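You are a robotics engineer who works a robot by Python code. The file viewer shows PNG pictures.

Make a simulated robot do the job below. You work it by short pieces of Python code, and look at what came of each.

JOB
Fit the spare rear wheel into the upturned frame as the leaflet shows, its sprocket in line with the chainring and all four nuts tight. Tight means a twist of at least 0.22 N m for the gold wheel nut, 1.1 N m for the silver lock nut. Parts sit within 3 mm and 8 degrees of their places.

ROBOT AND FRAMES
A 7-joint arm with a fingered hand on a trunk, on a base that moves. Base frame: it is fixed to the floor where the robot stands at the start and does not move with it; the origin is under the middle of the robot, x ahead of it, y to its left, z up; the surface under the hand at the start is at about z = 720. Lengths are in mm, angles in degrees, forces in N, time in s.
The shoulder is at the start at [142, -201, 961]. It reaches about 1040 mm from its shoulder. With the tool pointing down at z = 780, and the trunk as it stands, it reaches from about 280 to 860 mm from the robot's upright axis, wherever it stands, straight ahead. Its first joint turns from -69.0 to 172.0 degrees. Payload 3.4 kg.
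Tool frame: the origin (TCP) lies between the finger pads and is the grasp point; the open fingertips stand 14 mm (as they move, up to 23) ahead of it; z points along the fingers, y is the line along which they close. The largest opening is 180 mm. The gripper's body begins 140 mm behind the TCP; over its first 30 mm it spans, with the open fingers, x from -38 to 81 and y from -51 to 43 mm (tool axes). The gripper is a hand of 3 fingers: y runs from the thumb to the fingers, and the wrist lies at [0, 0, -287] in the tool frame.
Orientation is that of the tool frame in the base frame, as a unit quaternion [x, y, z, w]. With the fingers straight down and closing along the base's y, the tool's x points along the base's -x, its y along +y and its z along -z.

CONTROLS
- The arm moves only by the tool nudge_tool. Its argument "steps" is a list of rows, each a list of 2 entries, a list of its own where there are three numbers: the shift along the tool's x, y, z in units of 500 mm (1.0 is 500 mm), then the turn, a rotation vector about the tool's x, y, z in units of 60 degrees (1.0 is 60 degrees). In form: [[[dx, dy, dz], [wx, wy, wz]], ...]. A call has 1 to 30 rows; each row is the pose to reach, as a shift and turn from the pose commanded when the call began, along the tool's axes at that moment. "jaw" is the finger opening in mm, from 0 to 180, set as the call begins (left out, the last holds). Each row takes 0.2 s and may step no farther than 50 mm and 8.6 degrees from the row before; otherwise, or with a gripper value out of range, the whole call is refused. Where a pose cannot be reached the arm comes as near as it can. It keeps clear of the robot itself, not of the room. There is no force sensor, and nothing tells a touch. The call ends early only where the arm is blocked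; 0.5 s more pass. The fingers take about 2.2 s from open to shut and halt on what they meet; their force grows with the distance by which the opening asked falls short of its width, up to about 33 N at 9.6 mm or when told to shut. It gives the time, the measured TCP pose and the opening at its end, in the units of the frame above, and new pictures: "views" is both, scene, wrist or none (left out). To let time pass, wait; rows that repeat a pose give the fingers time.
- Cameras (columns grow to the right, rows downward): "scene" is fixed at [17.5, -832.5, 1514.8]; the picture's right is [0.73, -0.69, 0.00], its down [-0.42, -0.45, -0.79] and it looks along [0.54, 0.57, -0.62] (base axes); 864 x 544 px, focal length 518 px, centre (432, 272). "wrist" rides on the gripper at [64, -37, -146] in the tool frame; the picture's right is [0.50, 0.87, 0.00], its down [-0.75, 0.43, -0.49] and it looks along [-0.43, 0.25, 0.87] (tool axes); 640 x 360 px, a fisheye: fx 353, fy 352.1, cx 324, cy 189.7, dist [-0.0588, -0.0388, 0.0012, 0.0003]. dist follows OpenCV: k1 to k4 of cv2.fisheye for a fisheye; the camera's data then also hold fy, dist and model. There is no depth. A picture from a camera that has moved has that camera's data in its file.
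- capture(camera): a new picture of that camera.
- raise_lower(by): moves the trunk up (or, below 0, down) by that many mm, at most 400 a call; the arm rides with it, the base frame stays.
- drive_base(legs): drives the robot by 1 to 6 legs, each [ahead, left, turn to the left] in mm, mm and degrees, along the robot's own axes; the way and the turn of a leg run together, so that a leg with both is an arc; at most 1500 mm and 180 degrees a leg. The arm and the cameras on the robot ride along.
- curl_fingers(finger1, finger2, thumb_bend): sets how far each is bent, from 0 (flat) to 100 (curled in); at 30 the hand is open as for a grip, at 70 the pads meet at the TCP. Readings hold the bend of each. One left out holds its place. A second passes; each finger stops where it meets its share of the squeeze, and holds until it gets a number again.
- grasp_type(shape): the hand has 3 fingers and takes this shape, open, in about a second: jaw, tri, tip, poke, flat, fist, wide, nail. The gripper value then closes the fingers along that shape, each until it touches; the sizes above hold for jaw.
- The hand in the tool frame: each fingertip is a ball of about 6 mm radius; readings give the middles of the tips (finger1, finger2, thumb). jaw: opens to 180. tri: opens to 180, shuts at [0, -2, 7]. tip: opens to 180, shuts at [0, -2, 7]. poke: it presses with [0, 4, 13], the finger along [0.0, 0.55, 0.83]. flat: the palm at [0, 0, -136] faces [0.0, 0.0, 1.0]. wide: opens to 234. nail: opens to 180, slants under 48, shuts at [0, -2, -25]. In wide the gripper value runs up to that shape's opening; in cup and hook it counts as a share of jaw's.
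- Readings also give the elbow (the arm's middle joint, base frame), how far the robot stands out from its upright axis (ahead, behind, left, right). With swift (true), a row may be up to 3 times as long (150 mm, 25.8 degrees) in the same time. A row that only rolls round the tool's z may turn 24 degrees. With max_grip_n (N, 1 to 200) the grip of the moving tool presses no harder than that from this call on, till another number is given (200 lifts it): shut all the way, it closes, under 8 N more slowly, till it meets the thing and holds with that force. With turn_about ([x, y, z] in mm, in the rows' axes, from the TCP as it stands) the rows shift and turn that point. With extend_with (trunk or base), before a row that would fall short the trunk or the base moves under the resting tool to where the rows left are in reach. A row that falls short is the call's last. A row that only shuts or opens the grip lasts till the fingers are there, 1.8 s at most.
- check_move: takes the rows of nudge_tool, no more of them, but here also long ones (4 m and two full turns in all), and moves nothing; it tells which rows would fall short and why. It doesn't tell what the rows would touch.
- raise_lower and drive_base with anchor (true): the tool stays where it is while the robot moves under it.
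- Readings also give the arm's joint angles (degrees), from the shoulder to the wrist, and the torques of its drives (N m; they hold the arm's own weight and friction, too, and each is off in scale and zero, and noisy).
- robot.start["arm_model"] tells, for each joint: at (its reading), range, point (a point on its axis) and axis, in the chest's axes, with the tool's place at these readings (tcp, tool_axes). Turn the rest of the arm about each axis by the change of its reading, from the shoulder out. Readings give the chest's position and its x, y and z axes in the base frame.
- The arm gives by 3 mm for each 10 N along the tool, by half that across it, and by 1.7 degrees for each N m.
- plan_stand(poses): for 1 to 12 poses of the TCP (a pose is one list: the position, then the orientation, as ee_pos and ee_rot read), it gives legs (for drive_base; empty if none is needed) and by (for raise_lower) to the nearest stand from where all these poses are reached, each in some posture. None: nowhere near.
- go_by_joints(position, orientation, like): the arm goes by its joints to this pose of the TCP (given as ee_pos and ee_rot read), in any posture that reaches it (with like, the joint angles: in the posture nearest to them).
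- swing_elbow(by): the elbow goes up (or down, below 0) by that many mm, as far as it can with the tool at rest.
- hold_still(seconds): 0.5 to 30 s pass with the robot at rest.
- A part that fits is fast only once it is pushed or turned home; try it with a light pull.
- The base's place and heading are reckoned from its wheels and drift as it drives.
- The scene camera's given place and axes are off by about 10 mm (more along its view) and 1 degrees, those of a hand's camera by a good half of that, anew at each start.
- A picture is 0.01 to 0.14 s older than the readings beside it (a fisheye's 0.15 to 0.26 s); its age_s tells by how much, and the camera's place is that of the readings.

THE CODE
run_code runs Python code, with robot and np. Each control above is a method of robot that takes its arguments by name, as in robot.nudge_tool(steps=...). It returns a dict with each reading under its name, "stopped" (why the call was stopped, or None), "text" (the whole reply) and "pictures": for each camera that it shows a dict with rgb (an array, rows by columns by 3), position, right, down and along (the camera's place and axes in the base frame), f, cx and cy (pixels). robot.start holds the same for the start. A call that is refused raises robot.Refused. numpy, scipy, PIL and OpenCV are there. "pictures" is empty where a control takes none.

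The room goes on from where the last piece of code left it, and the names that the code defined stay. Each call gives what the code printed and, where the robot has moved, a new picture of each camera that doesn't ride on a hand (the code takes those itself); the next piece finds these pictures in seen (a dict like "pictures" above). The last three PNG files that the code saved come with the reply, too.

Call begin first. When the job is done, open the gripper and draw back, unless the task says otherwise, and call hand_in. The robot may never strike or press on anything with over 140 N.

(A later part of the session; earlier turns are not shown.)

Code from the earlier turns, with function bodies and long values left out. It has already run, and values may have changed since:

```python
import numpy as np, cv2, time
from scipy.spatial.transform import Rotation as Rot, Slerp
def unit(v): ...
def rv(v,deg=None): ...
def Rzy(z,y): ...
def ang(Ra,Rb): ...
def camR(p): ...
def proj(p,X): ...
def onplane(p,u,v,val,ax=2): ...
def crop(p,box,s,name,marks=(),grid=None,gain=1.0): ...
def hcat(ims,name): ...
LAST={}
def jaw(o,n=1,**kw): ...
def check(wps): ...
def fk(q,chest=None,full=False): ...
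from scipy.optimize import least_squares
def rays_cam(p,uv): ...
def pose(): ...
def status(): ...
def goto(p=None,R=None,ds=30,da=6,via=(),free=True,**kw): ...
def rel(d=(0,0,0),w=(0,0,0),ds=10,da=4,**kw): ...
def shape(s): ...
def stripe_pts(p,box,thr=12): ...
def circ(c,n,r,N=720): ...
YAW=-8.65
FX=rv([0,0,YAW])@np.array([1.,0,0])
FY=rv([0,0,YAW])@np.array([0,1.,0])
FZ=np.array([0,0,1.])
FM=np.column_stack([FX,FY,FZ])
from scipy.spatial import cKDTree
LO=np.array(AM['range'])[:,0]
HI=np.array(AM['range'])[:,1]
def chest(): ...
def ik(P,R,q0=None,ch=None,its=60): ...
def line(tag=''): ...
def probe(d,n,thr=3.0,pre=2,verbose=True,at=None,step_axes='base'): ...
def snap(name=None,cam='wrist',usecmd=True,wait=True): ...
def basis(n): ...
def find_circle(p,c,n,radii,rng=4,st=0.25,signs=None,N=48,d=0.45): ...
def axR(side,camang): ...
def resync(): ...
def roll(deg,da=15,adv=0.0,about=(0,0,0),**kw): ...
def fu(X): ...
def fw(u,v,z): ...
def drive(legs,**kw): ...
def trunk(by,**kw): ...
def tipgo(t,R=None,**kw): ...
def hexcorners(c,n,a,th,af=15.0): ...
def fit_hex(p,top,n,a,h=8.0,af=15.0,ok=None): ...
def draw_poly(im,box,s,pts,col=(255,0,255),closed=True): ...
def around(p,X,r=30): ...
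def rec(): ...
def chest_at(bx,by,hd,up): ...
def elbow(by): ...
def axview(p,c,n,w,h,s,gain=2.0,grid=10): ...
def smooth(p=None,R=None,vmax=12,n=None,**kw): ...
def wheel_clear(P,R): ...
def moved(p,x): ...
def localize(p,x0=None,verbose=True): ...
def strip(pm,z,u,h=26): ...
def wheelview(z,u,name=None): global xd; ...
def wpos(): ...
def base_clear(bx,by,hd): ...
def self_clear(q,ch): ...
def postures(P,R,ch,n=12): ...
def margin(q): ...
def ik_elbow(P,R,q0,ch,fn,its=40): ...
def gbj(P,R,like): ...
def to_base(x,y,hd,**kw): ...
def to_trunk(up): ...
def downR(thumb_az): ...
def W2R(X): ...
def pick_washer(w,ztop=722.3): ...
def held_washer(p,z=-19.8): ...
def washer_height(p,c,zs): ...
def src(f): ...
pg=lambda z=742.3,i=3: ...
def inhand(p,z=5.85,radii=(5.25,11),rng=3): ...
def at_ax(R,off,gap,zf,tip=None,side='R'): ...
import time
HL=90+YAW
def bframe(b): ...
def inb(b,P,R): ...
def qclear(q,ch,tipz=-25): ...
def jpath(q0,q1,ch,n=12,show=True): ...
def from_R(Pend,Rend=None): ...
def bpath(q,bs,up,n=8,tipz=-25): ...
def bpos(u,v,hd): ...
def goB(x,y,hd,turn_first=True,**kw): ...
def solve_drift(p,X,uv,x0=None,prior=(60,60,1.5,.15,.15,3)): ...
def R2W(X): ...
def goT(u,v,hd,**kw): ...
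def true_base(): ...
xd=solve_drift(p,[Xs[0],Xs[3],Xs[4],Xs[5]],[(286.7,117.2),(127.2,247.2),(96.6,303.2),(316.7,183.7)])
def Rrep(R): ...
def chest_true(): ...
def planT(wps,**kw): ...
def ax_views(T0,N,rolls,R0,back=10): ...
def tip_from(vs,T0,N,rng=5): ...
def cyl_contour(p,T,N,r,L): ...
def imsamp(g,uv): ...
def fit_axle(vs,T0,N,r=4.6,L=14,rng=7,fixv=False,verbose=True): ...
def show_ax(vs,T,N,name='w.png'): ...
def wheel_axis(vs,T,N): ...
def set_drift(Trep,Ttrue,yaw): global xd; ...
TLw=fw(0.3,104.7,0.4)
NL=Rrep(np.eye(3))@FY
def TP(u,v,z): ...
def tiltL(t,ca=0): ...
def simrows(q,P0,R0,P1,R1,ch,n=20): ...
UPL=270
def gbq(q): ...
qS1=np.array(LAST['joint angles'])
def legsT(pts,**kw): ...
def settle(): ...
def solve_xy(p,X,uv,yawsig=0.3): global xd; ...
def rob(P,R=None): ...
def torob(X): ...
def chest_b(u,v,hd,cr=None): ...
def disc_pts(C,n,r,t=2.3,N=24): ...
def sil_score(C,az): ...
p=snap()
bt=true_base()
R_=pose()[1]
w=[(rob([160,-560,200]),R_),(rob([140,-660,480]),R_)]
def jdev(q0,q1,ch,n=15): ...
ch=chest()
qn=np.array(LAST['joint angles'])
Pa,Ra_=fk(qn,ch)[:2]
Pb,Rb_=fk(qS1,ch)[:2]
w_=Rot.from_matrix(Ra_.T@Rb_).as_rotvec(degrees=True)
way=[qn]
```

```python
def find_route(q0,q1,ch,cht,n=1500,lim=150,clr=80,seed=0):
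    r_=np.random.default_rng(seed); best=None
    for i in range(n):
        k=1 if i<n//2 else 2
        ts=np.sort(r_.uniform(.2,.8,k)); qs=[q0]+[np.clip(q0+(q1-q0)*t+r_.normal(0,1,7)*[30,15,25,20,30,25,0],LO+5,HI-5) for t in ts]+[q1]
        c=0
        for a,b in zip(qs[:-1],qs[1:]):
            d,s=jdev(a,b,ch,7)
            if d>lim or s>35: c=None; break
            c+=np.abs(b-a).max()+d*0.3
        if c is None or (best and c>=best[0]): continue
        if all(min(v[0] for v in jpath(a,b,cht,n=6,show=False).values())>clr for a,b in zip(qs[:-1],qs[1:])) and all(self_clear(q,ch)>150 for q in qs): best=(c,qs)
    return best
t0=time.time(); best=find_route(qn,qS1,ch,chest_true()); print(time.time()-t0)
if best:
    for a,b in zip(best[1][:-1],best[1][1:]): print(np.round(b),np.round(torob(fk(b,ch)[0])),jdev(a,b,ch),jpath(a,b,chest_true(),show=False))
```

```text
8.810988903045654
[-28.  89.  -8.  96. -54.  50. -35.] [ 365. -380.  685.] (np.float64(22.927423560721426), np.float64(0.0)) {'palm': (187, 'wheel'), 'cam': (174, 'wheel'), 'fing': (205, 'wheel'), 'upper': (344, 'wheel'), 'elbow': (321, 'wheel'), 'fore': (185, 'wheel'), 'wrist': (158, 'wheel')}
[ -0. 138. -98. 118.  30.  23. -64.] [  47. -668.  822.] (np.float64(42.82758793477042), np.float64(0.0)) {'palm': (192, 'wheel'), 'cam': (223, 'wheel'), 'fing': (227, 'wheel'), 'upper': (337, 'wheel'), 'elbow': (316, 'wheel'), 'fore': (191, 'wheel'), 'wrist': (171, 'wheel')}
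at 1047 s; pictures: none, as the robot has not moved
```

```python
qVIA=best[1][1]
gbq(qVIA); gbq(qS1)
a=crop(snap(),(255,105,375,215),3,None,gain=1.5)
assert np.abs(np.array(LAST['joint angles'])-qS1).max()<20
bt=true_base(); drive([[0.,0.,float((HL-bt[2])/1.03)]])
legsT([(-1085,-330),(-1085,180),(-810,180)]); settle(); print(status())
p=snap(); LM={'standc':fw(44,294,720-969.6),'tabc':fw(-74,546,720-969.6)}
hcat([crop(p,(0,0,640,360),1.5,None,marks=[proj(p,W2R(X)) for X in LM.values()]+[proj(p,TP(-76,v,720)) for v in (100,200,300)],grid=40),a],'w.png')
```

```text
t 1050.7 pos [-144.4 -103.7  685.3] z [-0.5   0.15 -0.85] y [-0.01 -0.99 -0.17] dev [-0.71 -0.15  0.09] [ 0.04 -0.03 -0.07] open 0.0 q [-34.8, 82.3, 5.5, 96.3, -63.5, 55.8, -30.1] elbow [-17.4, -461.4, 1102.8]
Traceback (most recent call last):
  File "code185", line 3, in <module>
    gbq(qVIA); gbq(qS1)
               ~~~^^^^^
  File "code166", line 3, in gbq
    P_,R_=fk(q,chest())[:2]; return gbj(P_,R_,q)
                                    ~~~^^^^^^^^^
  File "code99", line 3, in gbj
    r=upd(robot.go_by_joints(position=[float(x) for x in P],orientation=[float(x) for x in qR(R)],like=[float(x) for x in like])); CMD[0],CMD[1]=np.array(P,float),R.copy()
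          ~~~~~~~~~~~~~~~~~~^^^^^^^^^^^^^^^^^^^^^^^^^^^^^^^^^^^^^^^^^^^^^^^^^^^^^^^^^^^^^^^^^^^^^^^^^^^^^^^^^^^^^^^^^^^^^^^^^^^^
Refused: it found no way there; nothing moved
at 1051 s; pictures: scene
```

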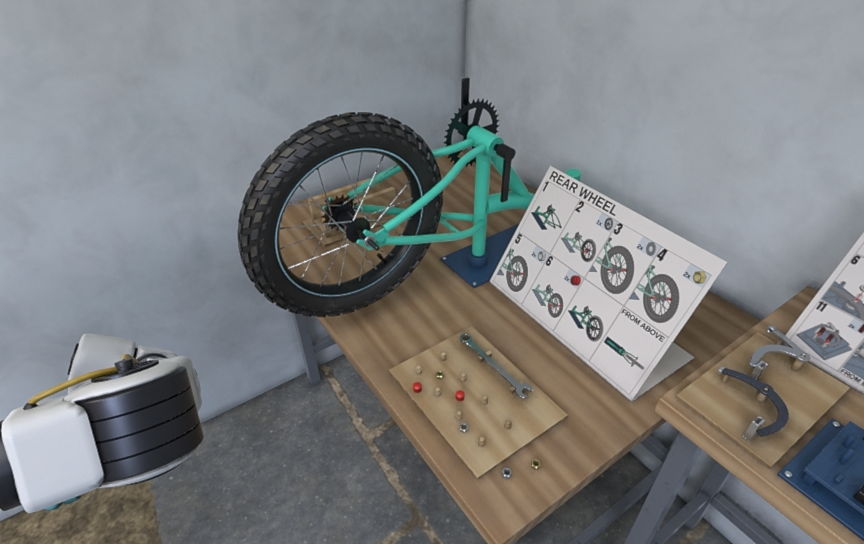

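```python
qn=np.array(LAST['joint angles']); print(jdev(qn,qS1,chest()))
def gbq_steps(q1,n=3):
    for i in range(n):
        q0=np.array(LAST['joint angles']); qt=q0+(q1-q0)/(n-i)
        d=jpath(q0,qt,chest_true(),n=6,show=False); m=min(v[0] for v in d.values())
        if m<40: print('too near',d); return False
        try: gbq(qt)
        except robot.Refused as e: print('refused',i,np.round(qt),e); return False
    return True
print(gbq_steps(qS1,3))
crop(snap(),(255,105,375,215),3,'w.png',gain=1.5)
```

```text
(np.float64(71.68075816292277), np.float64(0.0))
t 1052.3 pos [-197.6 -160.   699.5] z [-0.63  0.05 -0.78] y [-0.11 -0.99  0.02] dev [-0.64 -0.83 -0.12] [-0.14  0.09 -0.04] open 0.0 q [-40.4, 98.2, -13.1, 100.9, -34.8, 44.5, -39.9] elbow [-3.5, -409.7, 1200.4]
t 1055.2 pos [-101.7 -253.9  726.8] z [-0.47  0.05 -0.88] y [-0.47 -0.86  0.2 ] dev [ 0.33  0.69 -1.03] [-0.1   0.12  0.11] open 0.0 q [-17.1, 117.7, -57.3, 110.1, -5.6, 33.5, -49.3] elbow [-34.6, -385.2, 1324.5]
t 1057.2 pos [  65.7 -477.6  844. ] z [ 0.01  0.02 -1.  ] y [-0.96 -0.29 -0.01] dev [0.06 0.32 0.56] [ 0.14 -0.01 -0.02] open 0.0 q [2.5, 138.1, -99.4, 118.5, 26.2, 22.0, -61.3] elbow [-118.4, -434.8, 1452.8]
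True
at 1058 s; pictures: scene, w.png
```

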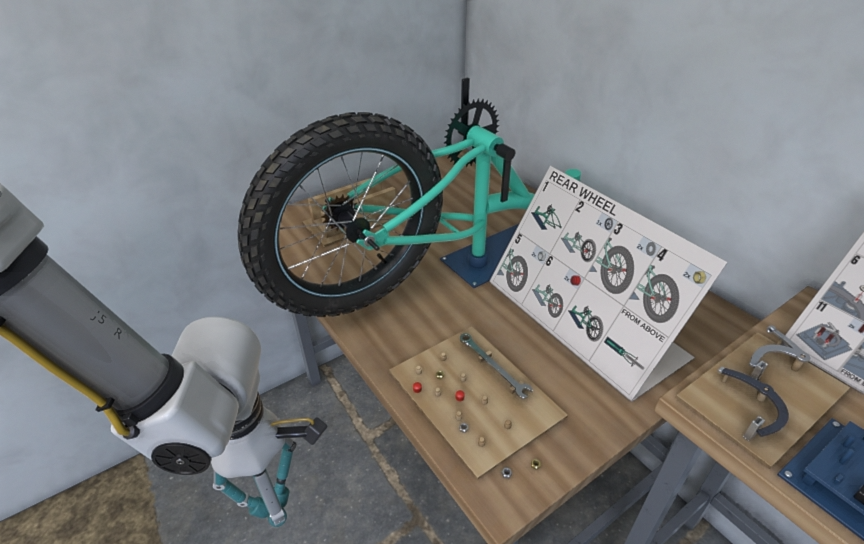

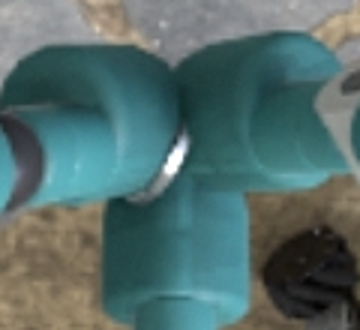

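```python
print(LAST['trunk travel left (down, up)'])
bt=true_base(); drive([[0.,0.,float((HL-bt[2])/1.03)]])
legsT([(-1085,-330),(-1085,180),(-810,180)]); settle(); print(status())
p=snap(); LM={'standc':fw(44,294,720-969.6),'tabc':fw(-74,546,720-969.6)}
crop(p,(0,0,640,360),2,'w.png',marks=[proj(p,W2R(X)) for X in LM.values()]+[proj(p,TP(-76,v,720)) for v in (100,200,300)],grid=40)
```

```text
[-295.0, 247.0]
base [-601.2, -369.6, 78.7] None
base [-285.1, 160.8, 78.2] None
true base [-795.9  188.9   81. ]
t 1067.8 pos [390.3  65.4 838.3] z [-0.    0.02 -1.  ] y [-0.95 -0.31 -0.  ] dev [ 0.02 -0.68  0.77] [-0.08  0.02  0.01] open 0.0 q [2.4, 138.0, -99.3, 118.6, 26.1, 21.8, -61.3] elbow [201.3, 104.2, 1453.2]
None
at 1068 s; pictures: scene, w.png
```

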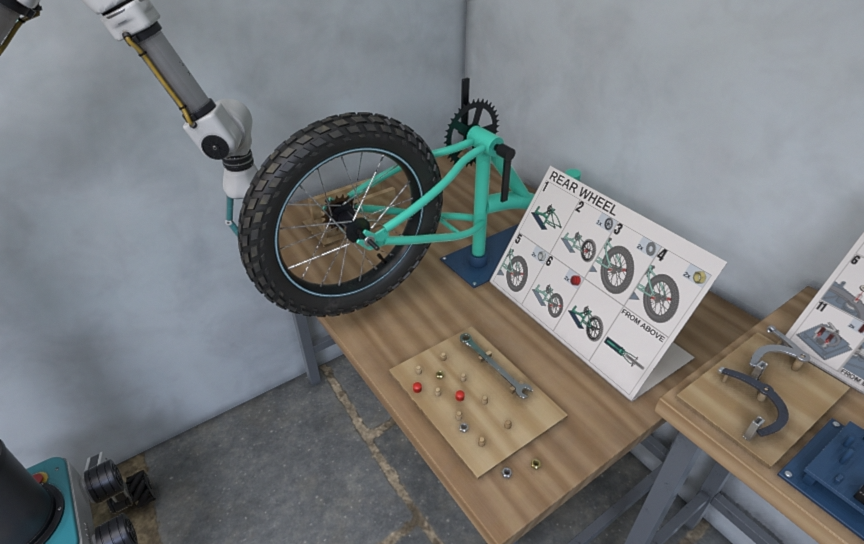

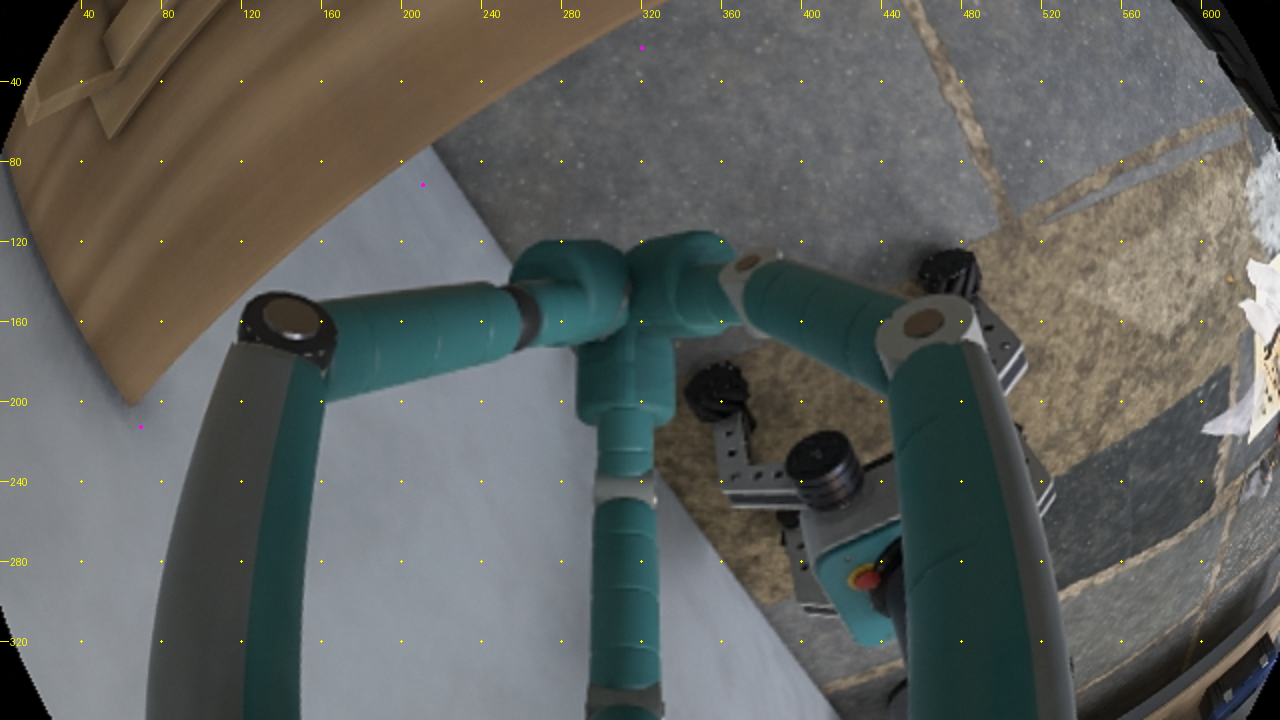

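```python
def solve_lines(p,pts,edge,wall,yawsig=1.0):
    global xd
    x0=xd.copy()
    def res(x):
        pm=moved(p,x); r=[]
        for X,uv in pts: r+=list((proj(pm,X)-uv)/0.8)
        for uv in edge: r.append((fu(onplane(pm,*uv,720))[0]+75.5)/0.8)
        for uv in wall: r.append((fu(onplane(pm,*uv,0))[1]-563)/6)
        return np.concatenate([r,(x-np.array([x0[0],x0[1],0,0,0,x0[5]]))/np.array([60,60,.7,.08,.08,yawsig])])
    xd=least_squares(res,x0,loss='soft_l1').x; print('drift',np.round(xd,2),np.round(res(xd),1),true_base())
solve_lines(p,[(LM['tabc'],(66.5,202))],[(215.5,72),(320,7),(140,135)],[(217,74),(250,120),(415,345)])
crop(p,(275,115,355,185),8,'w.png',gain=2.2)
```

```text
drift [-4.43 70.01 -0.    0.    0.01  3.05] [ 1.4  1.   0.   0.1 -2.9  0.5  0.1 -0.6 -0.1  0.2 -0.   0.   0.1  0.1] [-807.5  195.5   81.1]
at 1068 s; pictures: w.png
```

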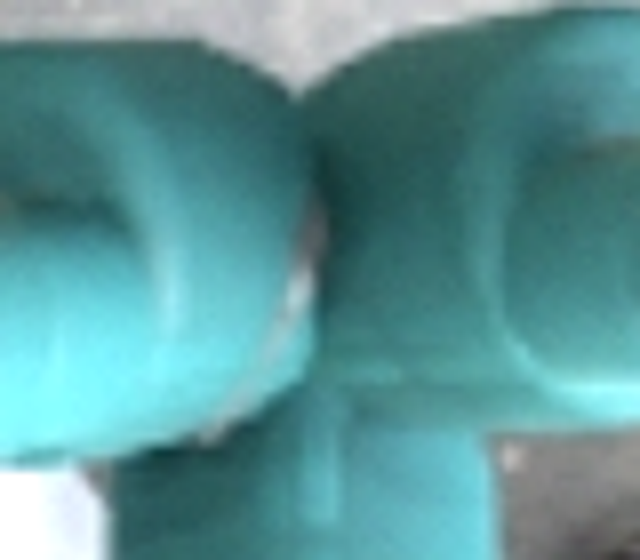

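```python
legsT([(-697,186)]); settle()
Rst=Rrep(Rzy([0,0,-1],-FX)); w=[(TP(-18,228,800),Rst),(TP(-18,228,745),Rst)]; planT(w)
goto(*w[1],via=w[:1],ds=20); p=snap(); line(); a=crop(p,(265,105,365,195),5,None,gain=2)
probe([0,0,-1.0],9,thr=2.0); p=snap(); line(); print(status())
hcat([a,crop(p,(265,105,365,195),5,None,gain=2)],'w.png')
```

```text
base [-185.3, 134.2, 78.1] None
true base [-702.9  185.8   81.2]
ikerr 0.0 q [ -5. 121. -93. 108.  41.  18. -41.] {'palm': (74, 'wheel'), 'cam': (36, 'wheel'), 'fing': (43, 'table'), 'upper': (222, 'wall'), 'elbow': (178, 'wall'), 'fore': (87, 'wheel'), 'wrist': (64, 'wheel')}
DEV [20.39 -3.65 -9.31] [ 0.06  1.38 -0.32]
 cmd [499.91  31.65 745.01] dev [14.49 -3.15 -9.71] tq [ 0.59 17.33 -1.17 -4.51  0.67 -0.89  0.08] tips [ 1.3  4.6  6.9 -7.4  4.6  7.1  0.2 -0.6  4.5] o 0.0
touch at [499.91  31.65 740.01] F [0.04 1.22 3.6 ] hist [-0.1, 1.4, 3.6] dev [15.39 -1.85 -5.21]
 cmd [499.91  31.65 740.01] dev [15.69 -1.95 -5.31] tq [-0.63 13.   -2.13 -3.93  0.42 -1.09  0.15] tips [ 1.4  5.5  7.2 -7.3  5.5  8.1  0.4  0.7  4.6] o 0.0
t 1077.5 pos [515.6  29.7 734.7] z [-0.01  0.   -1.  ] y [-0.98  0.21  0.01] dev [15.69 -1.95 -5.31] [ 0.08  0.81 -0.16] open 0.0 q [-4.1, 120.5, -93.9, 106.6, 38.9, 18.9, -39.5] elbow [366.6, 82.3, 1352.9]
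None
at 1077 s; pictures: scene, w.png
```

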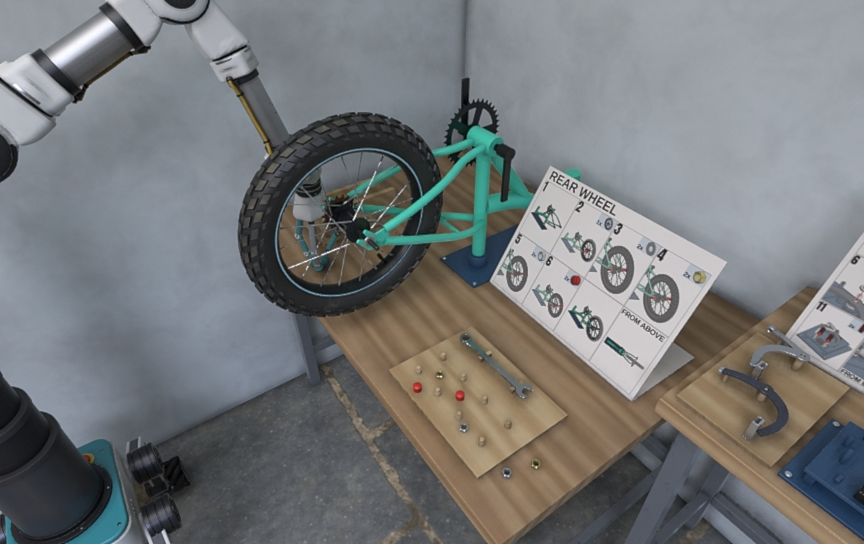

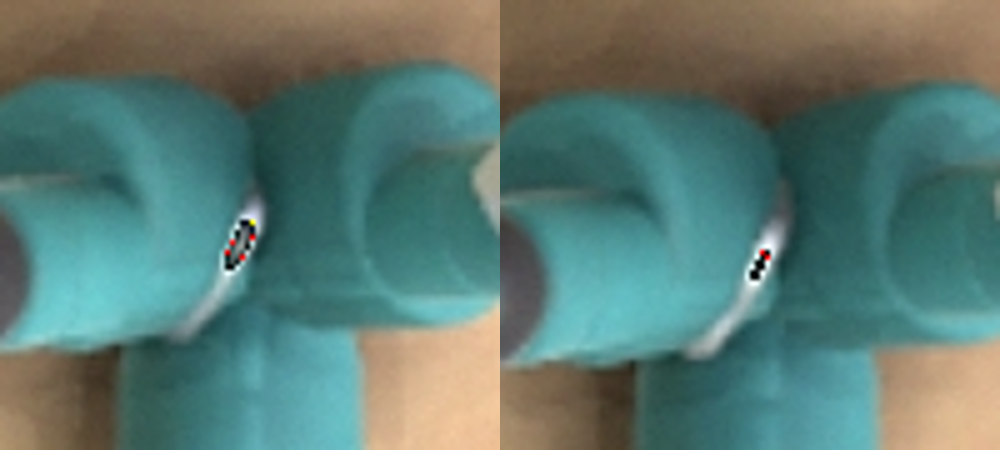

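```python
rel([0,0,3.5],ds=2); resync(); line()
jaw(8,2); a=crop(snap(),(255,95,375,205),4,None,gain=1.6); line()
jaw(20,2); b=crop(snap(),(255,95,375,205),4,None,gain=1.6); line()
jaw(36,2); p=snap(); c=crop(p,(255,95,375,205),4,None,gain=1.6); line()
hcat([a,b,c],'w.png')
```

```text
cmd [516.07  29.29 734.58] dev [-0.47  0.41  0.32] tq [ 0.48 16.63 -2.41 -4.03  0.61 -1.26  0.01] tips [ 1.4  5.5  7.2 -6.7  5.8  7.9  0.6 -1.6  5.4] o 0.0
 cmd [516.07  29.29 734.58] dev [ 0.63  0.21 -0.18] tq [ 0.48 17.58 -0.88 -2.91  0.36  0.04  0.06] tips [ 3.6  6.8  7.7 -8.4  7.6  7.1  0.4 -4.9  5. ] o 6.8
 cmd [516.07  29.29 734.58] dev [ 1.13 -1.29 -1.08] tq [ 0.08 17.87 -1.73 -3.72  0.41 -0.04  0.12] tips [ 11.3   6.3   6.2 -10.9   5.6   6.7   0.1 -13.5   6.2] o 18.8
 cmd [516.07  29.29 734.58] dev [-0.87 -0.19 -0.08] tq [ 0.36 18.   -0.89 -4.36  0.48 -0.32  0.13] tips [ 20.8  11.5   7.1 -20.   12.    6.9   0.2 -23.1   6.7] o 37.1
at 1085 s; pictures: scene, w.png
```

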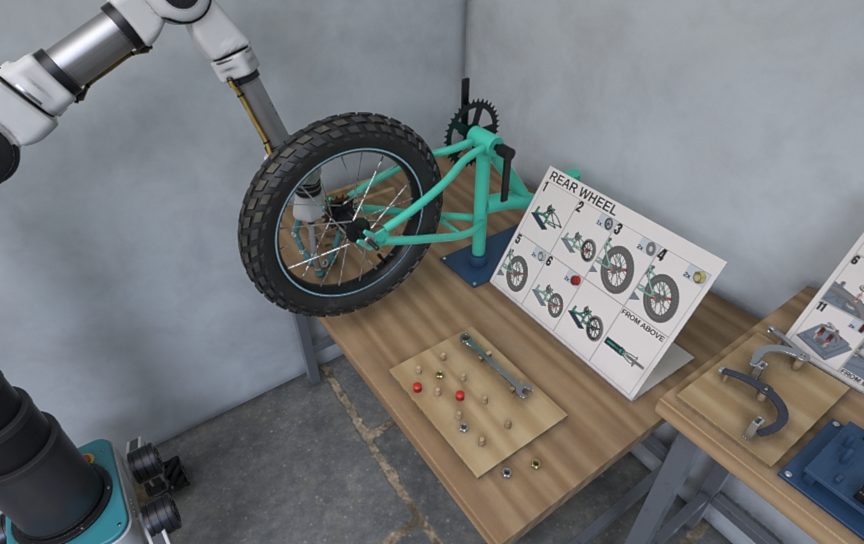

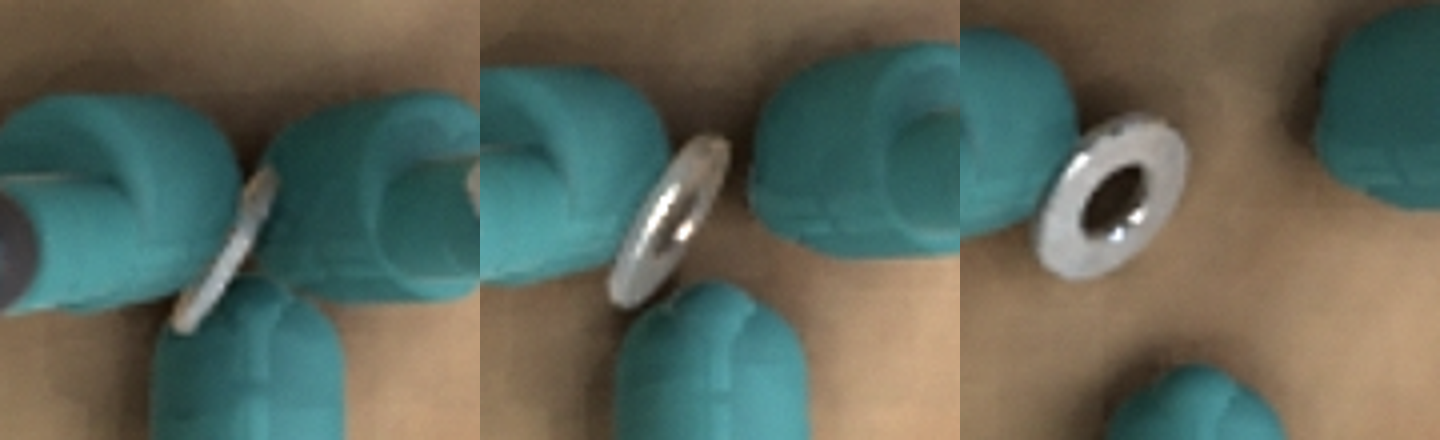

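```python
jaw(48,2); jaw(62,2); rel([0,0,30],ds=8); resync(); p=snap(); line()
g=pose()[0]+pose()[1]@[0,-12,0]; g[2]=722.3
WS,s_=find_circle(p,g,FZ,[5.25,11],rng=10); print(WS,s_,fu(R2W(WS)))
crop(p,(0,0,640,360),1.5,'w.png',marks=[proj(p,WS)]+[proj(p,W2R(X)) for X in LM.values()])
```

```text
cmd [515.76  29.22 761.5 ] dev [-0.36 -0.12 -0.4 ] tq [ 0.58 20.39 -1.93 -4.41  0.51  0.01  0.08] tips [ 32.4  18.9   8.3 -32.5  18.6   8.1  -0.1 -36.8   7. ] o 61.8
[529.71  26.35 722.3 ] 7.798447256957784 [  12.25  228.85 -247.31]
at 1089 s; pictures: scene, w.png
```

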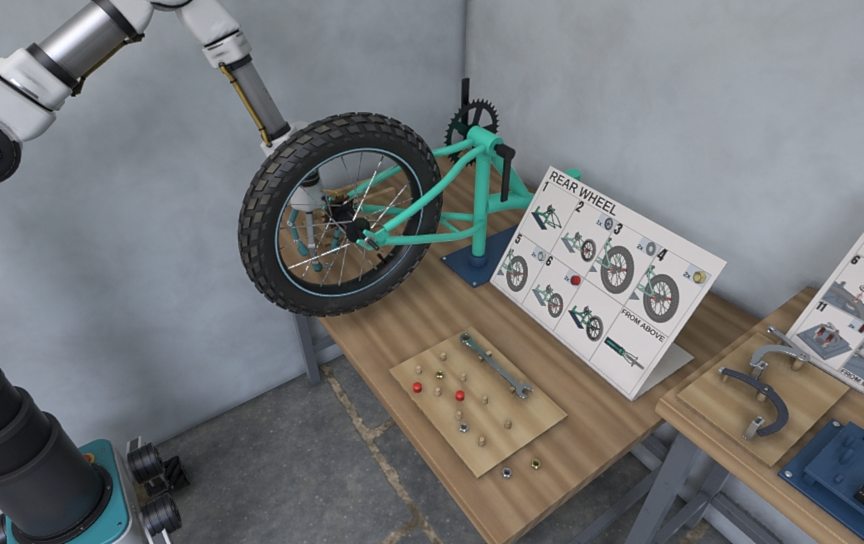

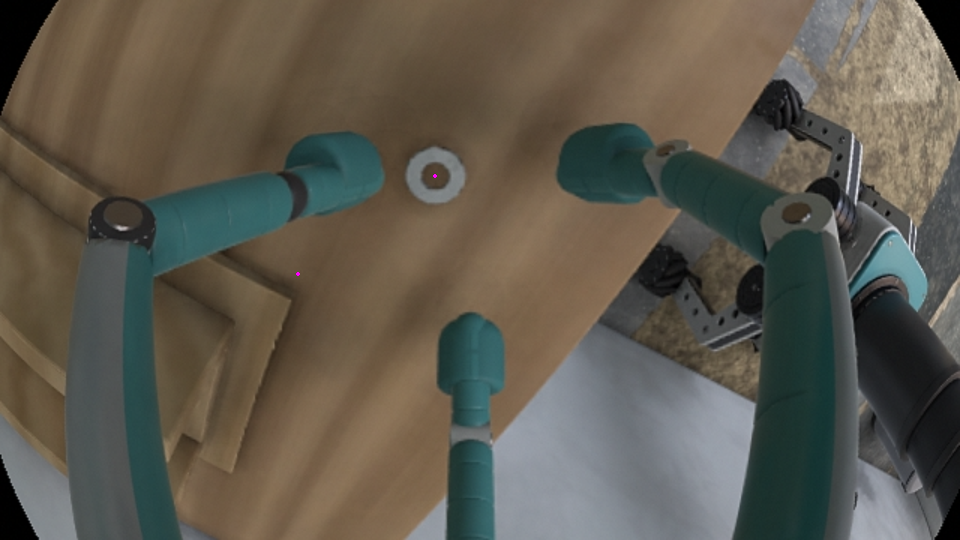

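```python
cht=chest_true()
print(true_base(), LAST['trunk travel left (down, up)'])
Rtrue0=rv(xd[3:])@pose()[1]
for ca in (-60,-90,-30,0,-120):
    print('ca',ca,round(ang(Rtrue0,tiltL(90,ca))))
    w=[(TP(0,235,800),Rrep(tiltL(90,ca))),(TP(-10,215,850),Rrep(tiltL(70,ca))),(TP(-10,165,920),Rrep(tiltL(35,ca))),(TP(0,125,969.6),Rrep(axR('L',ca)))]
    q_=planT(w,tipz=-25); print(np.round(fu(fk(q_,cht,True)[2][3])))
```

```text
[-706.8  188.6   81.1] [-296.0, 247.0]
ca -60 30
ikerr 0.1 q [-61. 131. -51.  79. -50.  81.  20.] {'palm': (76, 'wheel'), 'cam': (65, 'wheel'), 'fing': (36, 'wheel'), 'upper': (-15, 'wall'), 'elbow': (-42, 'wall'), 'fore': (-20, 'wall'), 'wrist': (63, 'wall')}
[-196.  445.  298.]
ca -90 60
ikerr 0.3 q [-63. 133. -52.  80. -47.  79. -12.] {'palm': (76, 'wheel'), 'cam': (67, 'wheel'), 'fing': (29, 'stand'), 'upper': (-18, 'wall'), 'elbow': (-45, 'wall'), 'fore': (-23, 'wall'), 'wrist': (62, 'wall')}
[-203.  457.  292.]
ca -30 1
ikerr 0.1 q [-64. 133. -52.  80. -47.  79.  48.] {'palm': (76, 'wall'), 'cam': (50, 'wheel'), 'fing': (56, 'wheel'), 'upper': (-19, 'wall'), 'elbow': (-47, 'wall'), 'fore': (-24, 'wall'), 'wrist': (62, 'wall')}
[-204.  459.  291.]
ca 0 30
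ikerr 0.1 q [-61. 131. -51.  80. -50.  81.  80.] {'palm': (76, 'wheel'), 'cam': (30, 'wheel'), 'fing': (53, 'stand'), 'upper': (-17, 'wall'), 'elbow': (-43, 'wall'), 'fore': (-22, 'wall'), 'wrist': (62, 'wall')}
[-197.  448.  297.]
ca -120 90
ikerr 0.3 q [-62. 132. -51.  80. -50.  81. -40.] {'palm': (76, 'wheel'), 'cam': (68, 'wheel'), 'fing': (23, 'stand'), 'upper': (-17, 'wall'), 'elbow': (-44, 'wall'), 'fore': (-22, 'wall'), 'wrist': (62, 'wall')}
[-198.  449.  297.]
at 1089 s; pictures: none, as the robot has not moved
```

```python
CA=-60
def Lposts(ca=CA,vend=135):
    cht=chest_true(); spec=[((-10,232,800),90,275,[-2,134,-95,117,33,21,-63.]),((-20,205,865),66,290,[-5,140,-85,112,-15,30,-15.]),((-15,165,925),35,310,[-12,133,-68,98,-58,68,22.]),((0,vend,969.6),0,325,[-22,116,-52,82,-78,102,30.])]
    out=[]
    for (u,v,z),t,ev,q0 in spec:
        q0=np.array(q0); q0[6]+=ca+60
        q_,e=ik_elbow(fw(u,v,z-969.6),tiltL(t,ca),q0,cht,lambda x:fu(x)[1]-ev); out.append((q_,TP(u,v,z),Rrep(tiltL(t,ca))))
    return out
LP=Lposts(); qn=np.array(LAST['joint angles']); prev=qn
for q_,P_,R_ in LP: print(np.round(q_),jdev(prev,q_,cht),jpath(prev,q_,cht,show=False)); prev=q_
```

```text
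[ -9. 130. -93. 113.  43.  23. -72.] (np.float64(0.6638143197399148), np.float64(0.0)) {'palm': (71, 'wheel'), 'cam': (56, 'wheel'), 'fing': (48, 'stand'), 'upper': (213, 'wall'), 'elbow': (170, 'wall'), 'fore': (94, 'wheel'), 'wrist': (68, 'wheel')}
[-10. 136. -82. 102. -26.  37.  -4.] (np.float64(35.7752898627226), np.float64(0.0)) {'palm': (77, 'wheel'), 'cam': (80, 'wheel'), 'fing': (34, 'wheel'), 'upper': (198, 'wall'), 'elbow': (154, 'wall'), 'fore': (121, 'wheel'), 'wrist': (101, 'wheel')}
[-15. 129. -65.  91. -58.  71.  24.] (np.float64(18.541016852069667), np.float64(0.0)) {'palm': (96, 'wall'), 'cam': (121, 'wheel'), 'fing': (34, 'wheel'), 'upper': (178, 'wall'), 'elbow': (134, 'wall'), 'fore': (96, 'wall'), 'wrist': (78, 'wall')}
[-32. 114. -43.  76. -79. 105.  30.] (np.float64(5.251864008395793), np.float64(0.0)) {'palm': (71, 'wall'), 'cam': (164, 'wheel'), 'fing': (47, 'wheel'), 'upper': (162, 'wall'), 'elbow': (119, 'wall'), 'fore': (72, 'wall'), 'wrist': (65, 'wall')}
at 1089 s; pictures: none, as the robot has not moved
```

```python
def gbL(i):
    q_,P_,R_=LP[i]; gbj(P_,R_,q_)
    d=np.abs(np.array(LAST['joint angles'])-q_).max()
    if d>20: raise Exception('posture off %s'%d)
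jaw(30)
t0=LAST['time_s']
for i in range(4): gbL(i)
print(LAST['time_s']-t0, LAST['trunk travel left (down, up)'])
rel(NL*12,ds=6); shape('nail'); jaw(36); rel(-NL*22,ds=6); resync()
NL=Rrep(np.eye(3))@FY; T0=W2R(TLw)
vs=[snap()]
for d in (-80,160): roll(d,da=15); vs.append(snap()); line()
crop(vs[0],(160,20,480,260),3,'w.png',marks=[proj(vs[0],T0)],gain=1.4,grid=20)
```

```text
t 1092.2 pos [509.4  34.2 800.2] z [-0. -0. -1.] y [-0.95 -0.32  0.  ] dev [0.85 0.26 0.19] [-0.19  0.14  0.09] open 30.2 q [-7.1, 130.7, -93.9, 113.5, 40.2, 22.4, -70.8] elbow [335.9, 109.4, 1408.8]
t 1095.2 pos [493.6   9.3 863.5] z [-0.08 -0.4  -0.91] y [-0.94 -0.28  0.2 ] dev [ 0.33 -0.23 -1.51] [0.08 0.02 0.25] open 30.2 q [-9.3, 136.5, -83.2, 103.4, -25.7, 36.5, -4.1] elbow [317.6, 137.8, 1437.9]
t 1096.8 pos [489.6 -31.6 925.4] z [-0.17 -0.8  -0.58] y [-0.91 -0.1   0.41] dev [-0.45 -0.95  0.39] [ 0.09 -0.08 -0.3 ] open 30.2 q [-14.1, 130.0, -65.6, 91.9, -57.7, 70.3, 24.1] elbow [350.0, 148.9, 1398.0]
t 1098.3 pos [497.9 -62.4 969.2] z [-0.21 -0.98  0.  ] y [-0.85  0.18  0.5 ] dev [-0.75  0.67 -0.41] [-0.05  0.03 -0.24] open 30.2 q [-34.3, 115.9, -44.7, 77.7, -76.1, 102.3, 30.3] elbow [391.7, 164.7, 1291.8]
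7.399999999999864 [-296.0, 247.0]
 cmd [496.43 -71.85 969.12] dev [ 1.07 -0.75  0.18] tq [ 6.74 18.39  0.03 -5.26 -0.04  0.6   0.11] tips [ 21.2  12.8 -24.7 -20.4  12.1 -24.1  -0.3 -23.8 -24.4] o 35.4
 cmd [496.43 -71.85 969.12] dev [-0.53 -1.35  0.68] tq [ 9.22 13.07 -2.79 -4.85 -0.29  0.62  0.07] tips [ 21.2  12.8 -24.7 -20.4  12.1 -24.1  -0.3 -23.8 -24.4] o 35.4
at 1110 s; pictures: scene, w.png
```

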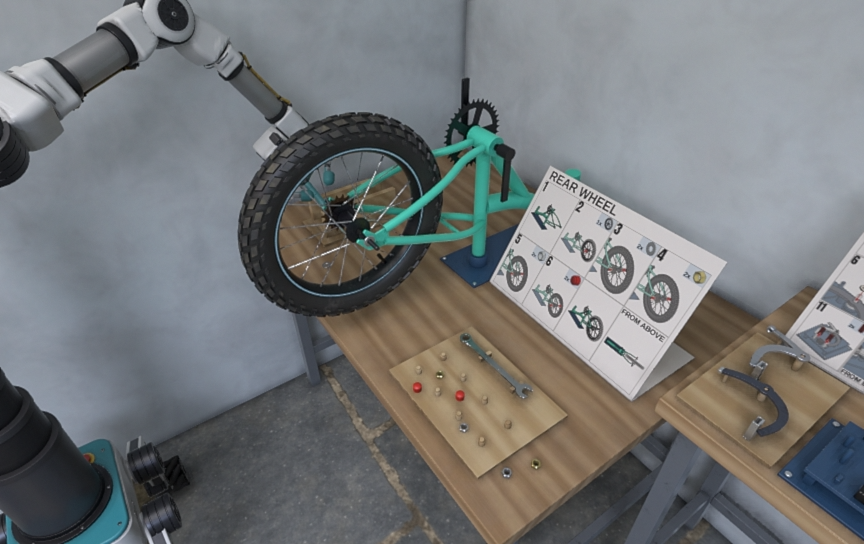

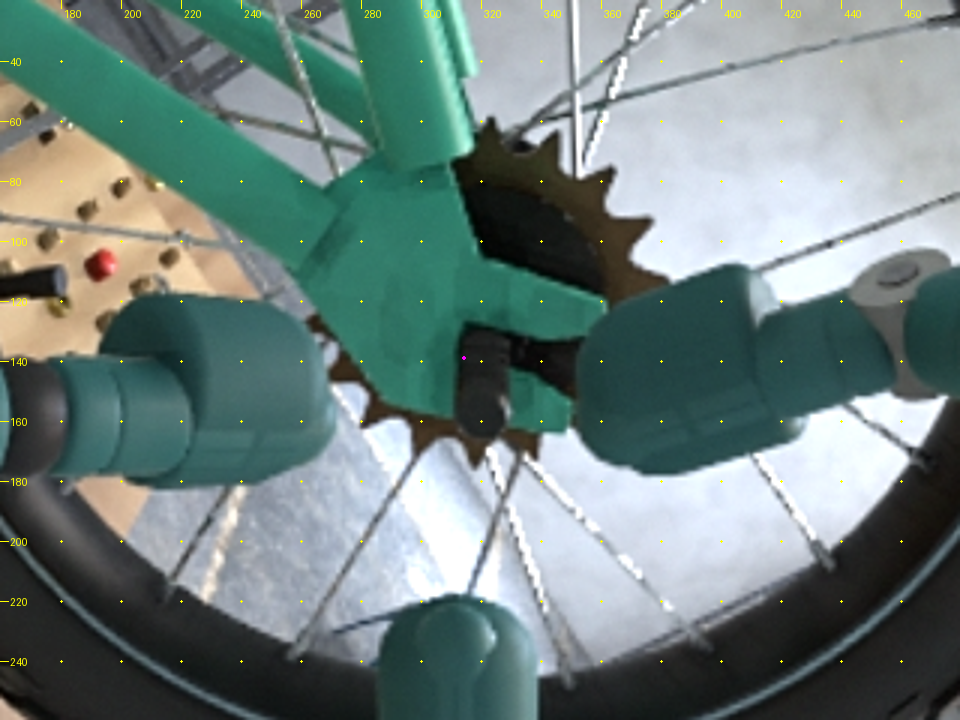

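```python
def fit_axle(vs,T0,N,r=4.6,L=14,rng=7,rv_=None,verbose=True):
    e1,e2=basis(N)[:2]; G=[cv2.GaussianBlur(v['rgb'].astype(np.float32),(0,0),0.5) for v in vs]
    T=np.array(T0,float); rv_=rng if rv_ is None else rv_
    for R_,st,Rv,sv in ((rng,1.0,rv_,2.0),(1.0,0.2,min(rv_,2.0),0.5)):
        a,b,c=np.meshgrid(np.arange(-R_,R_+1e-6,st),np.arange(-R_,R_+1e-6,st),np.arange(-Rv,Rv+1e-6,sv)); D=a.reshape(-1,1)*e1+b.reshape(-1,1)*e2+c.reshape(-1,1)*N
        S=np.zeros(len(D))
        for v,g in zip(vs,G):
            P_,n_=cyl_contour(v,T,N,r,L); k=len(P_)
            o=imsamp(g,proj(v,((P_+n_*.7)[None]+D[:,None]).reshape(-1,3))); i=imsamp(g,proj(v,((P_-n_*.7)[None]+D[:,None]).reshape(-1,3)))
            S+=(np.sqrt(np.linalg.norm(o-i,axis=1))*np.exp(-np.maximum(i.max(1)-70,0)/60)).reshape(-1,k).mean(1)
        T=T+D[S.argmax()]
    if verbose: print('axle tip',T,'moved',np.round((T-T0)@FM,2),'score',round(S.max()/len(vs),2))
    return T
t0=time.time(); T1=fit_axle(vs,T0,NL,rng=14); print(time.time()-t0)
c2,n2=wheel_axis(vs,T1,NL); show_ax(vs,T1,n2)
```

```text
axle tip [489.47 -78.32 970.01] moved [-5.47 13.81  0.  ] score 6.35
1.3495769500732422
ring n [1278, 1552, 827] r 155.7 e 0.74 yaw -12.85 pitch -0.49 centre-tip [  2.4 -88.5  -1.4]
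at 1110 s; pictures: w.png
```

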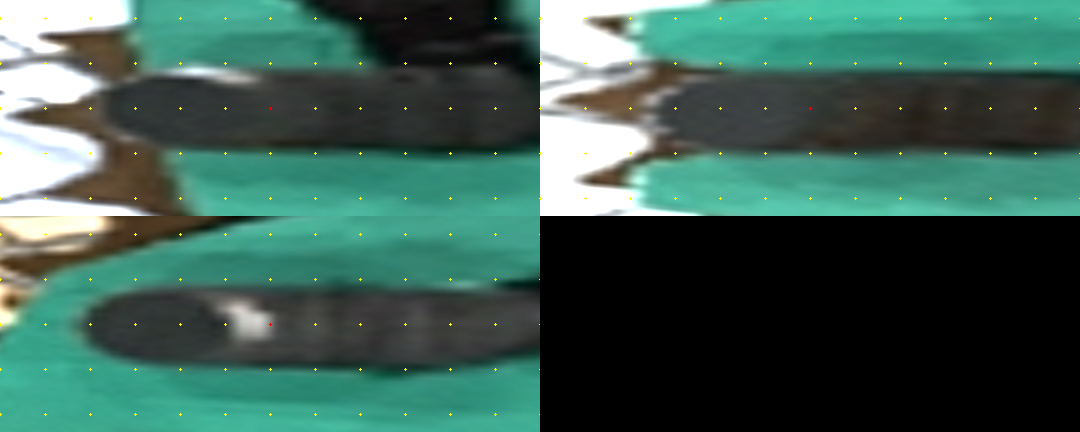

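```python
def wheel_axis2(vs,T,N):
    obs=[]; c=T-N*85.5
    for v in vs:
        sp=stripe_pts(v,(20,5,620,355),thr=8); ring=proj(v,circ(c,N,154.6)); d=cKDTree(ring).query(sp)[0]; obs.append((v,sp[d<8]))
    a=unit(np.cross(N,FZ))
    def res(x):
        n=unit(N+a*np.radians(x[0])+FZ*np.radians(x[1])); c=T-n*x[2]; out=[]
        for v,uv in obs:
            d=rays_cam(v,uv)@camR(v).T; t=((c-v['position'])@n)/(d@n); out.append(np.linalg.norm(v['position']+d*t[:,None]-c,axis=1)-154.6)
        return np.concatenate(out)
    x=np.array([0,0,85.5])
    for fs in (4,1.2): x=least_squares(res,x,loss='cauchy',f_scale=fs).x
    n=unit(N+a*np.radians(x[0])+FZ*np.radians(x[1])); yaw=np.degrees(np.arctan2(-n[0]*np.sign(n[1]),abs(n[1])))
    print('axis yaw',round(yaw,2),'pitch',round(x[1],2),'dist',round(x[2],1),'res',round(np.median(abs(res(x))),2)); return n,yaw
n2,yw=wheel_axis2(vs,T1,NL)
set_drift(T1,TLw,YAW-yw); NL=Rrep(np.eye(3))@FY; ATL=T1.copy(); print(true_base(),fu(R2W(WS)))
LP=Lposts(vend=120); cht=chest_true(); prev=np.array(LAST['joint angles'])
for q_,P_,R_ in LP[::-1]: print(np.round(q_),jdev(prev,q_,cht),jpath(prev,q_,cht,show=False)); prev=q_
```

```text
axis yaw -12.16 pitch 0.1 dist 87.0 res 0.84
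xd [ 0.05 55.6  -0.01  0.    0.    3.51]
[-701.1  169.5   81.6] [  17.59  215.5  -247.31]
[-36. 116. -44.  78. -75. 102.  30.] (np.float64(0.783246028896368), np.float64(0.0)) {'palm': (88, 'wall'), 'cam': (151, 'wheel'), 'fing': (47, 'wheel'), 'upper': (110, 'wall'), 'elbow': (69, 'wall'), 'fore': (89, 'wall'), 'wrist': (86, 'wall')}
[-18. 130. -63.  91. -55.  71.  24.] (np.float64(5.9308669989103535), np.float64(0.0)) {'palm': (82, 'wall'), 'cam': (161, 'wheel'), 'fing': (44, 'wheel'), 'upper': (162, 'wall'), 'elbow': (119, 'wall'), 'fore': (83, 'wall'), 'wrist': (73, 'wall')}
[-13. 137. -81. 103. -23.  37.  -4.] (np.float64(18.661210398968358), np.float64(0.0)) {'palm': (95, 'wall'), 'cam': (121, 'wheel'), 'fing': (34, 'wheel'), 'upper': (178, 'wall'), 'elbow': (135, 'wall'), 'fore': (96, 'wall'), 'wrist': (78, 'wall')}
[-12. 131. -90. 115.  46.  23. -73.] (np.float64(36.065856616426), np.float64(0.0)) {'palm': (77, 'wheel'), 'cam': (80, 'wheel'), 'fing': (34, 'wheel'), 'upper': (198, 'wall'), 'elbow': (154, 'wall'), 'fore': (121, 'wheel'), 'wrist': (101, 'wheel')}
at 1110 s; pictures: none, as the robot has not moved
```

```python
rel(NL*10,ds=6); roll(-80,da=15)
for i in (3,2,1,0): gbL(i)
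jaw(32)
R_=pose()[1]; planT([(np.array([WS[0],WS[1],760]),R_),(np.array([WS[0],WS[1],702]),R_)],tipz=-25)
goto([WS[0],WS[1],760],ds=12); p=snap(); line()
print(find_circle(p,WS,FZ,[5.25,11],rng=6)); crop(p,(0,0,640,360),1.5,'w.png',marks=[proj(p,WS)])
```

```text
t 1114.0 pos [493.3 -63.6 969.5] z [-0.21 -0.98  0.  ] y [-0.84  0.18  0.5 ] dev [ 0.9  -0.3  -0.11] [-0.11  0.32  0.08] open 35.4 q [-36.0, 117.3, -45.2, 78.9, -74.2, 100.7, 30.3] elbow [391.2, 173.8, 1293.1]
t 1115.6 pos [487.6 -15.5 924.4] z [-0.17 -0.8  -0.57] y [-0.91 -0.1   0.41] dev [ 0.38  0.65 -0.61] [-0.01  0.02  0.22] open 35.4 q [-16.5, 130.5, -63.3, 91.8, -56.2, 71.0, 24.4] elbow [344.3, 158.4, 1396.9]
t 1117.2 pos [490.7  24.  865.2] z [-0.09 -0.4  -0.91] y [-0.94 -0.26  0.21] dev [-0.05 -0.    0.19] [-0.24  0.08  0.06] open 35.4 q [-11.3, 136.9, -80.9, 103.5, -24.8, 37.4, -2.6] elbow [316.9, 146.3, 1435.3]
t 1119.3 pos [505.7  49.1 800.2] z [-0.  0. -1.] y [-0.95 -0.31  0.  ] dev [-0.52  0.81  0.19] [ 0.04  0.25 -0.02] open 35.4 q [-9.2, 131.4, -91.5, 114.9, 42.8, 22.2, -71.3] elbow [336.0, 121.7, 1411.0]
ikerr 0.0 q [ -8. 116. -90. 103.  45.  18. -73.] {'palm': (62, 'wheel'), 'cam': (76, 'frame'), 'fing': (0, 'table'), 'upper': (217, 'wheel'), 'elbow': (185, 'wall'), 'fore': (62, 'wheel'), 'wrist': (26, 'wheel')}
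 cmd [529.93  26.64 760.  ] dev [ 0.97  0.86 -0.2 ] tq [ 1.25 20.82 -2.06 -4.13  0.54 -0.07  0.03] tips [ 19.2  12.3 -24.9 -18.7  10.4 -25.1  -0.3 -23.4 -25.5] o 31.9
(array([529.31,  26.14, 722.3 ]), np.float64(9.023429966504878))
at 1122 s; pictures: scene, w.png
```

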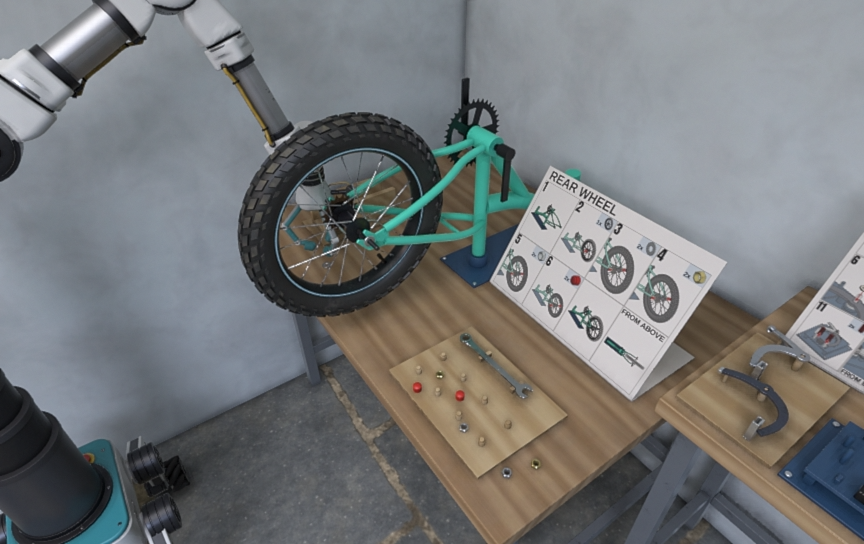

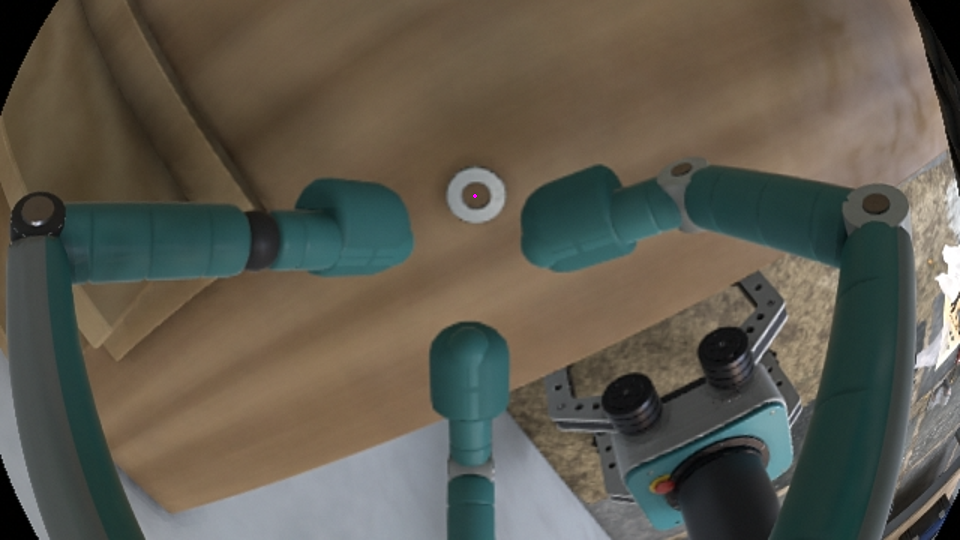

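```python
ok=pick_washer(np.array([529.3,26.1])); print(ok)
if ok:
    import shutil; shutil.copy('w.png','w0.png')
    P,R=pose(); goto([P[0],P[1],770],ds=12)
    for i in range(4):
        gbL(i)
        if LAST['opening']<12: print('LOST'); break
    else:
        p=snap(); hw,s_=held_washer(p); print(hw,s_); Rn=Rrep(axR('L',-60))
        smooth(at_ax(Rn,hw,4.0,-17.5,tip=ATL),Rn,vmax=8); p=snap(); line(); print(held_washer(p))
        cw=pose()[0]+Rn@hw
        crop(p,(260,110,360,220),7,'w.png',gain=1.8,marks=[proj(p,ATL),proj(p,ATL-NL*25),proj(p,cw)])
```

```text
washer [528.73  26.5  722.3 ] 9.433053913567202
off [-0.98  0.67  0.  ] 9.431129084373538
touch at [528.26  26.56 701.8 ] F [-0.15 -0.48  2.07] hist [1.9, 1.2, 1.6, 0.1, 0.6, 0.7, 2.1] dev [0.34 0.64 0.1 ]
in tool [  0.25  -0.14 -20.3 ] 9.143221781553704
 cmd [528.26  26.56 701.8 ] dev [ 0.14  1.14 -0.1 ] tq [-0.05 19.88 -1.47 -3.95  0.45 -0.06  0.03] tips [ 13.1   7.6 -24.7 -10.5   7.9 -25.2   0.3 -12.7 -26.6] o 15.7
 cmd [528.26  26.56 717.8 ] dev [ 0.84 -0.16  1.3 ] tq [ 0.81 20.66 -1.8  -4.23  0.54 -0.09  0.07] tips [ 12.9   7.1 -25.5 -11.4   5.9 -25.2  -0.8 -14.5 -24.6] o 15.5
True
t 1138.5 pos [506.4  47.8 800.7] z [-0. -0. -1.] y [-0.95 -0.31  0.  ] dev [ 0.18 -0.49  0.69] [-0.03  0.16 -0.02] open 15.5 q [-8.6, 131.3, -91.7, 114.8, 41.7, 21.8, -70.5] elbow [335.4, 119.6, 1411.6]
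t 1140.8 pos [490.7  23.3 865.1] z [-0.09 -0.4  -0.91] y [-0.94 -0.27  0.2 ] dev [-0.05 -0.7   0.09] [0.05 0.06 0.19] open 15.8 q [-11.6, 137.1, -81.3, 103.9, -23.5, 36.7, -4.0] elbow [314.0, 150.2, 1438.9]
t 1142.3 pos [487.8 -15.6 924.4] z [-0.18 -0.8  -0.57] y [-0.91 -0.09  0.41] dev [ 0.58  0.55 -0.61] [ 0.07 -0.   -0.24] open 15.7 q [-16.7, 130.8, -63.6, 91.9, -55.4, 70.6, 24.0] elbow [345.5, 162.0, 1400.5]
t 1143.9 pos [492.1 -62.5 969.4] z [-0.21 -0.98  0.  ] y [-0.85  0.18  0.5 ] dev [-0.3   0.8  -0.21] [-0.23 -0.07  0.03] open 15.8 q [-36.4, 117.0, -44.7, 78.7, -74.3, 100.9, 30.7] elbow [389.3, 173.2, 1292.4]
[ -0.16  -1.82 -19.8 ] 7.299379223854396
 cmd [485.17 -91.2  971.06] dev [-1.27  1.6  -0.56] tq [ 6.69 16.74 -0.7  -4.49 -0.07  0.69  0.09] tips [ 11.7   7.4 -24.9 -12.7   5.8 -24.7   1.  -12.1 -26.1] o 15.6
(array([  0.09,  -1.99, -19.8 ]), np.float64(6.97695425952354))
at 1146 s; pictures: scene, w0.png, w.png
```

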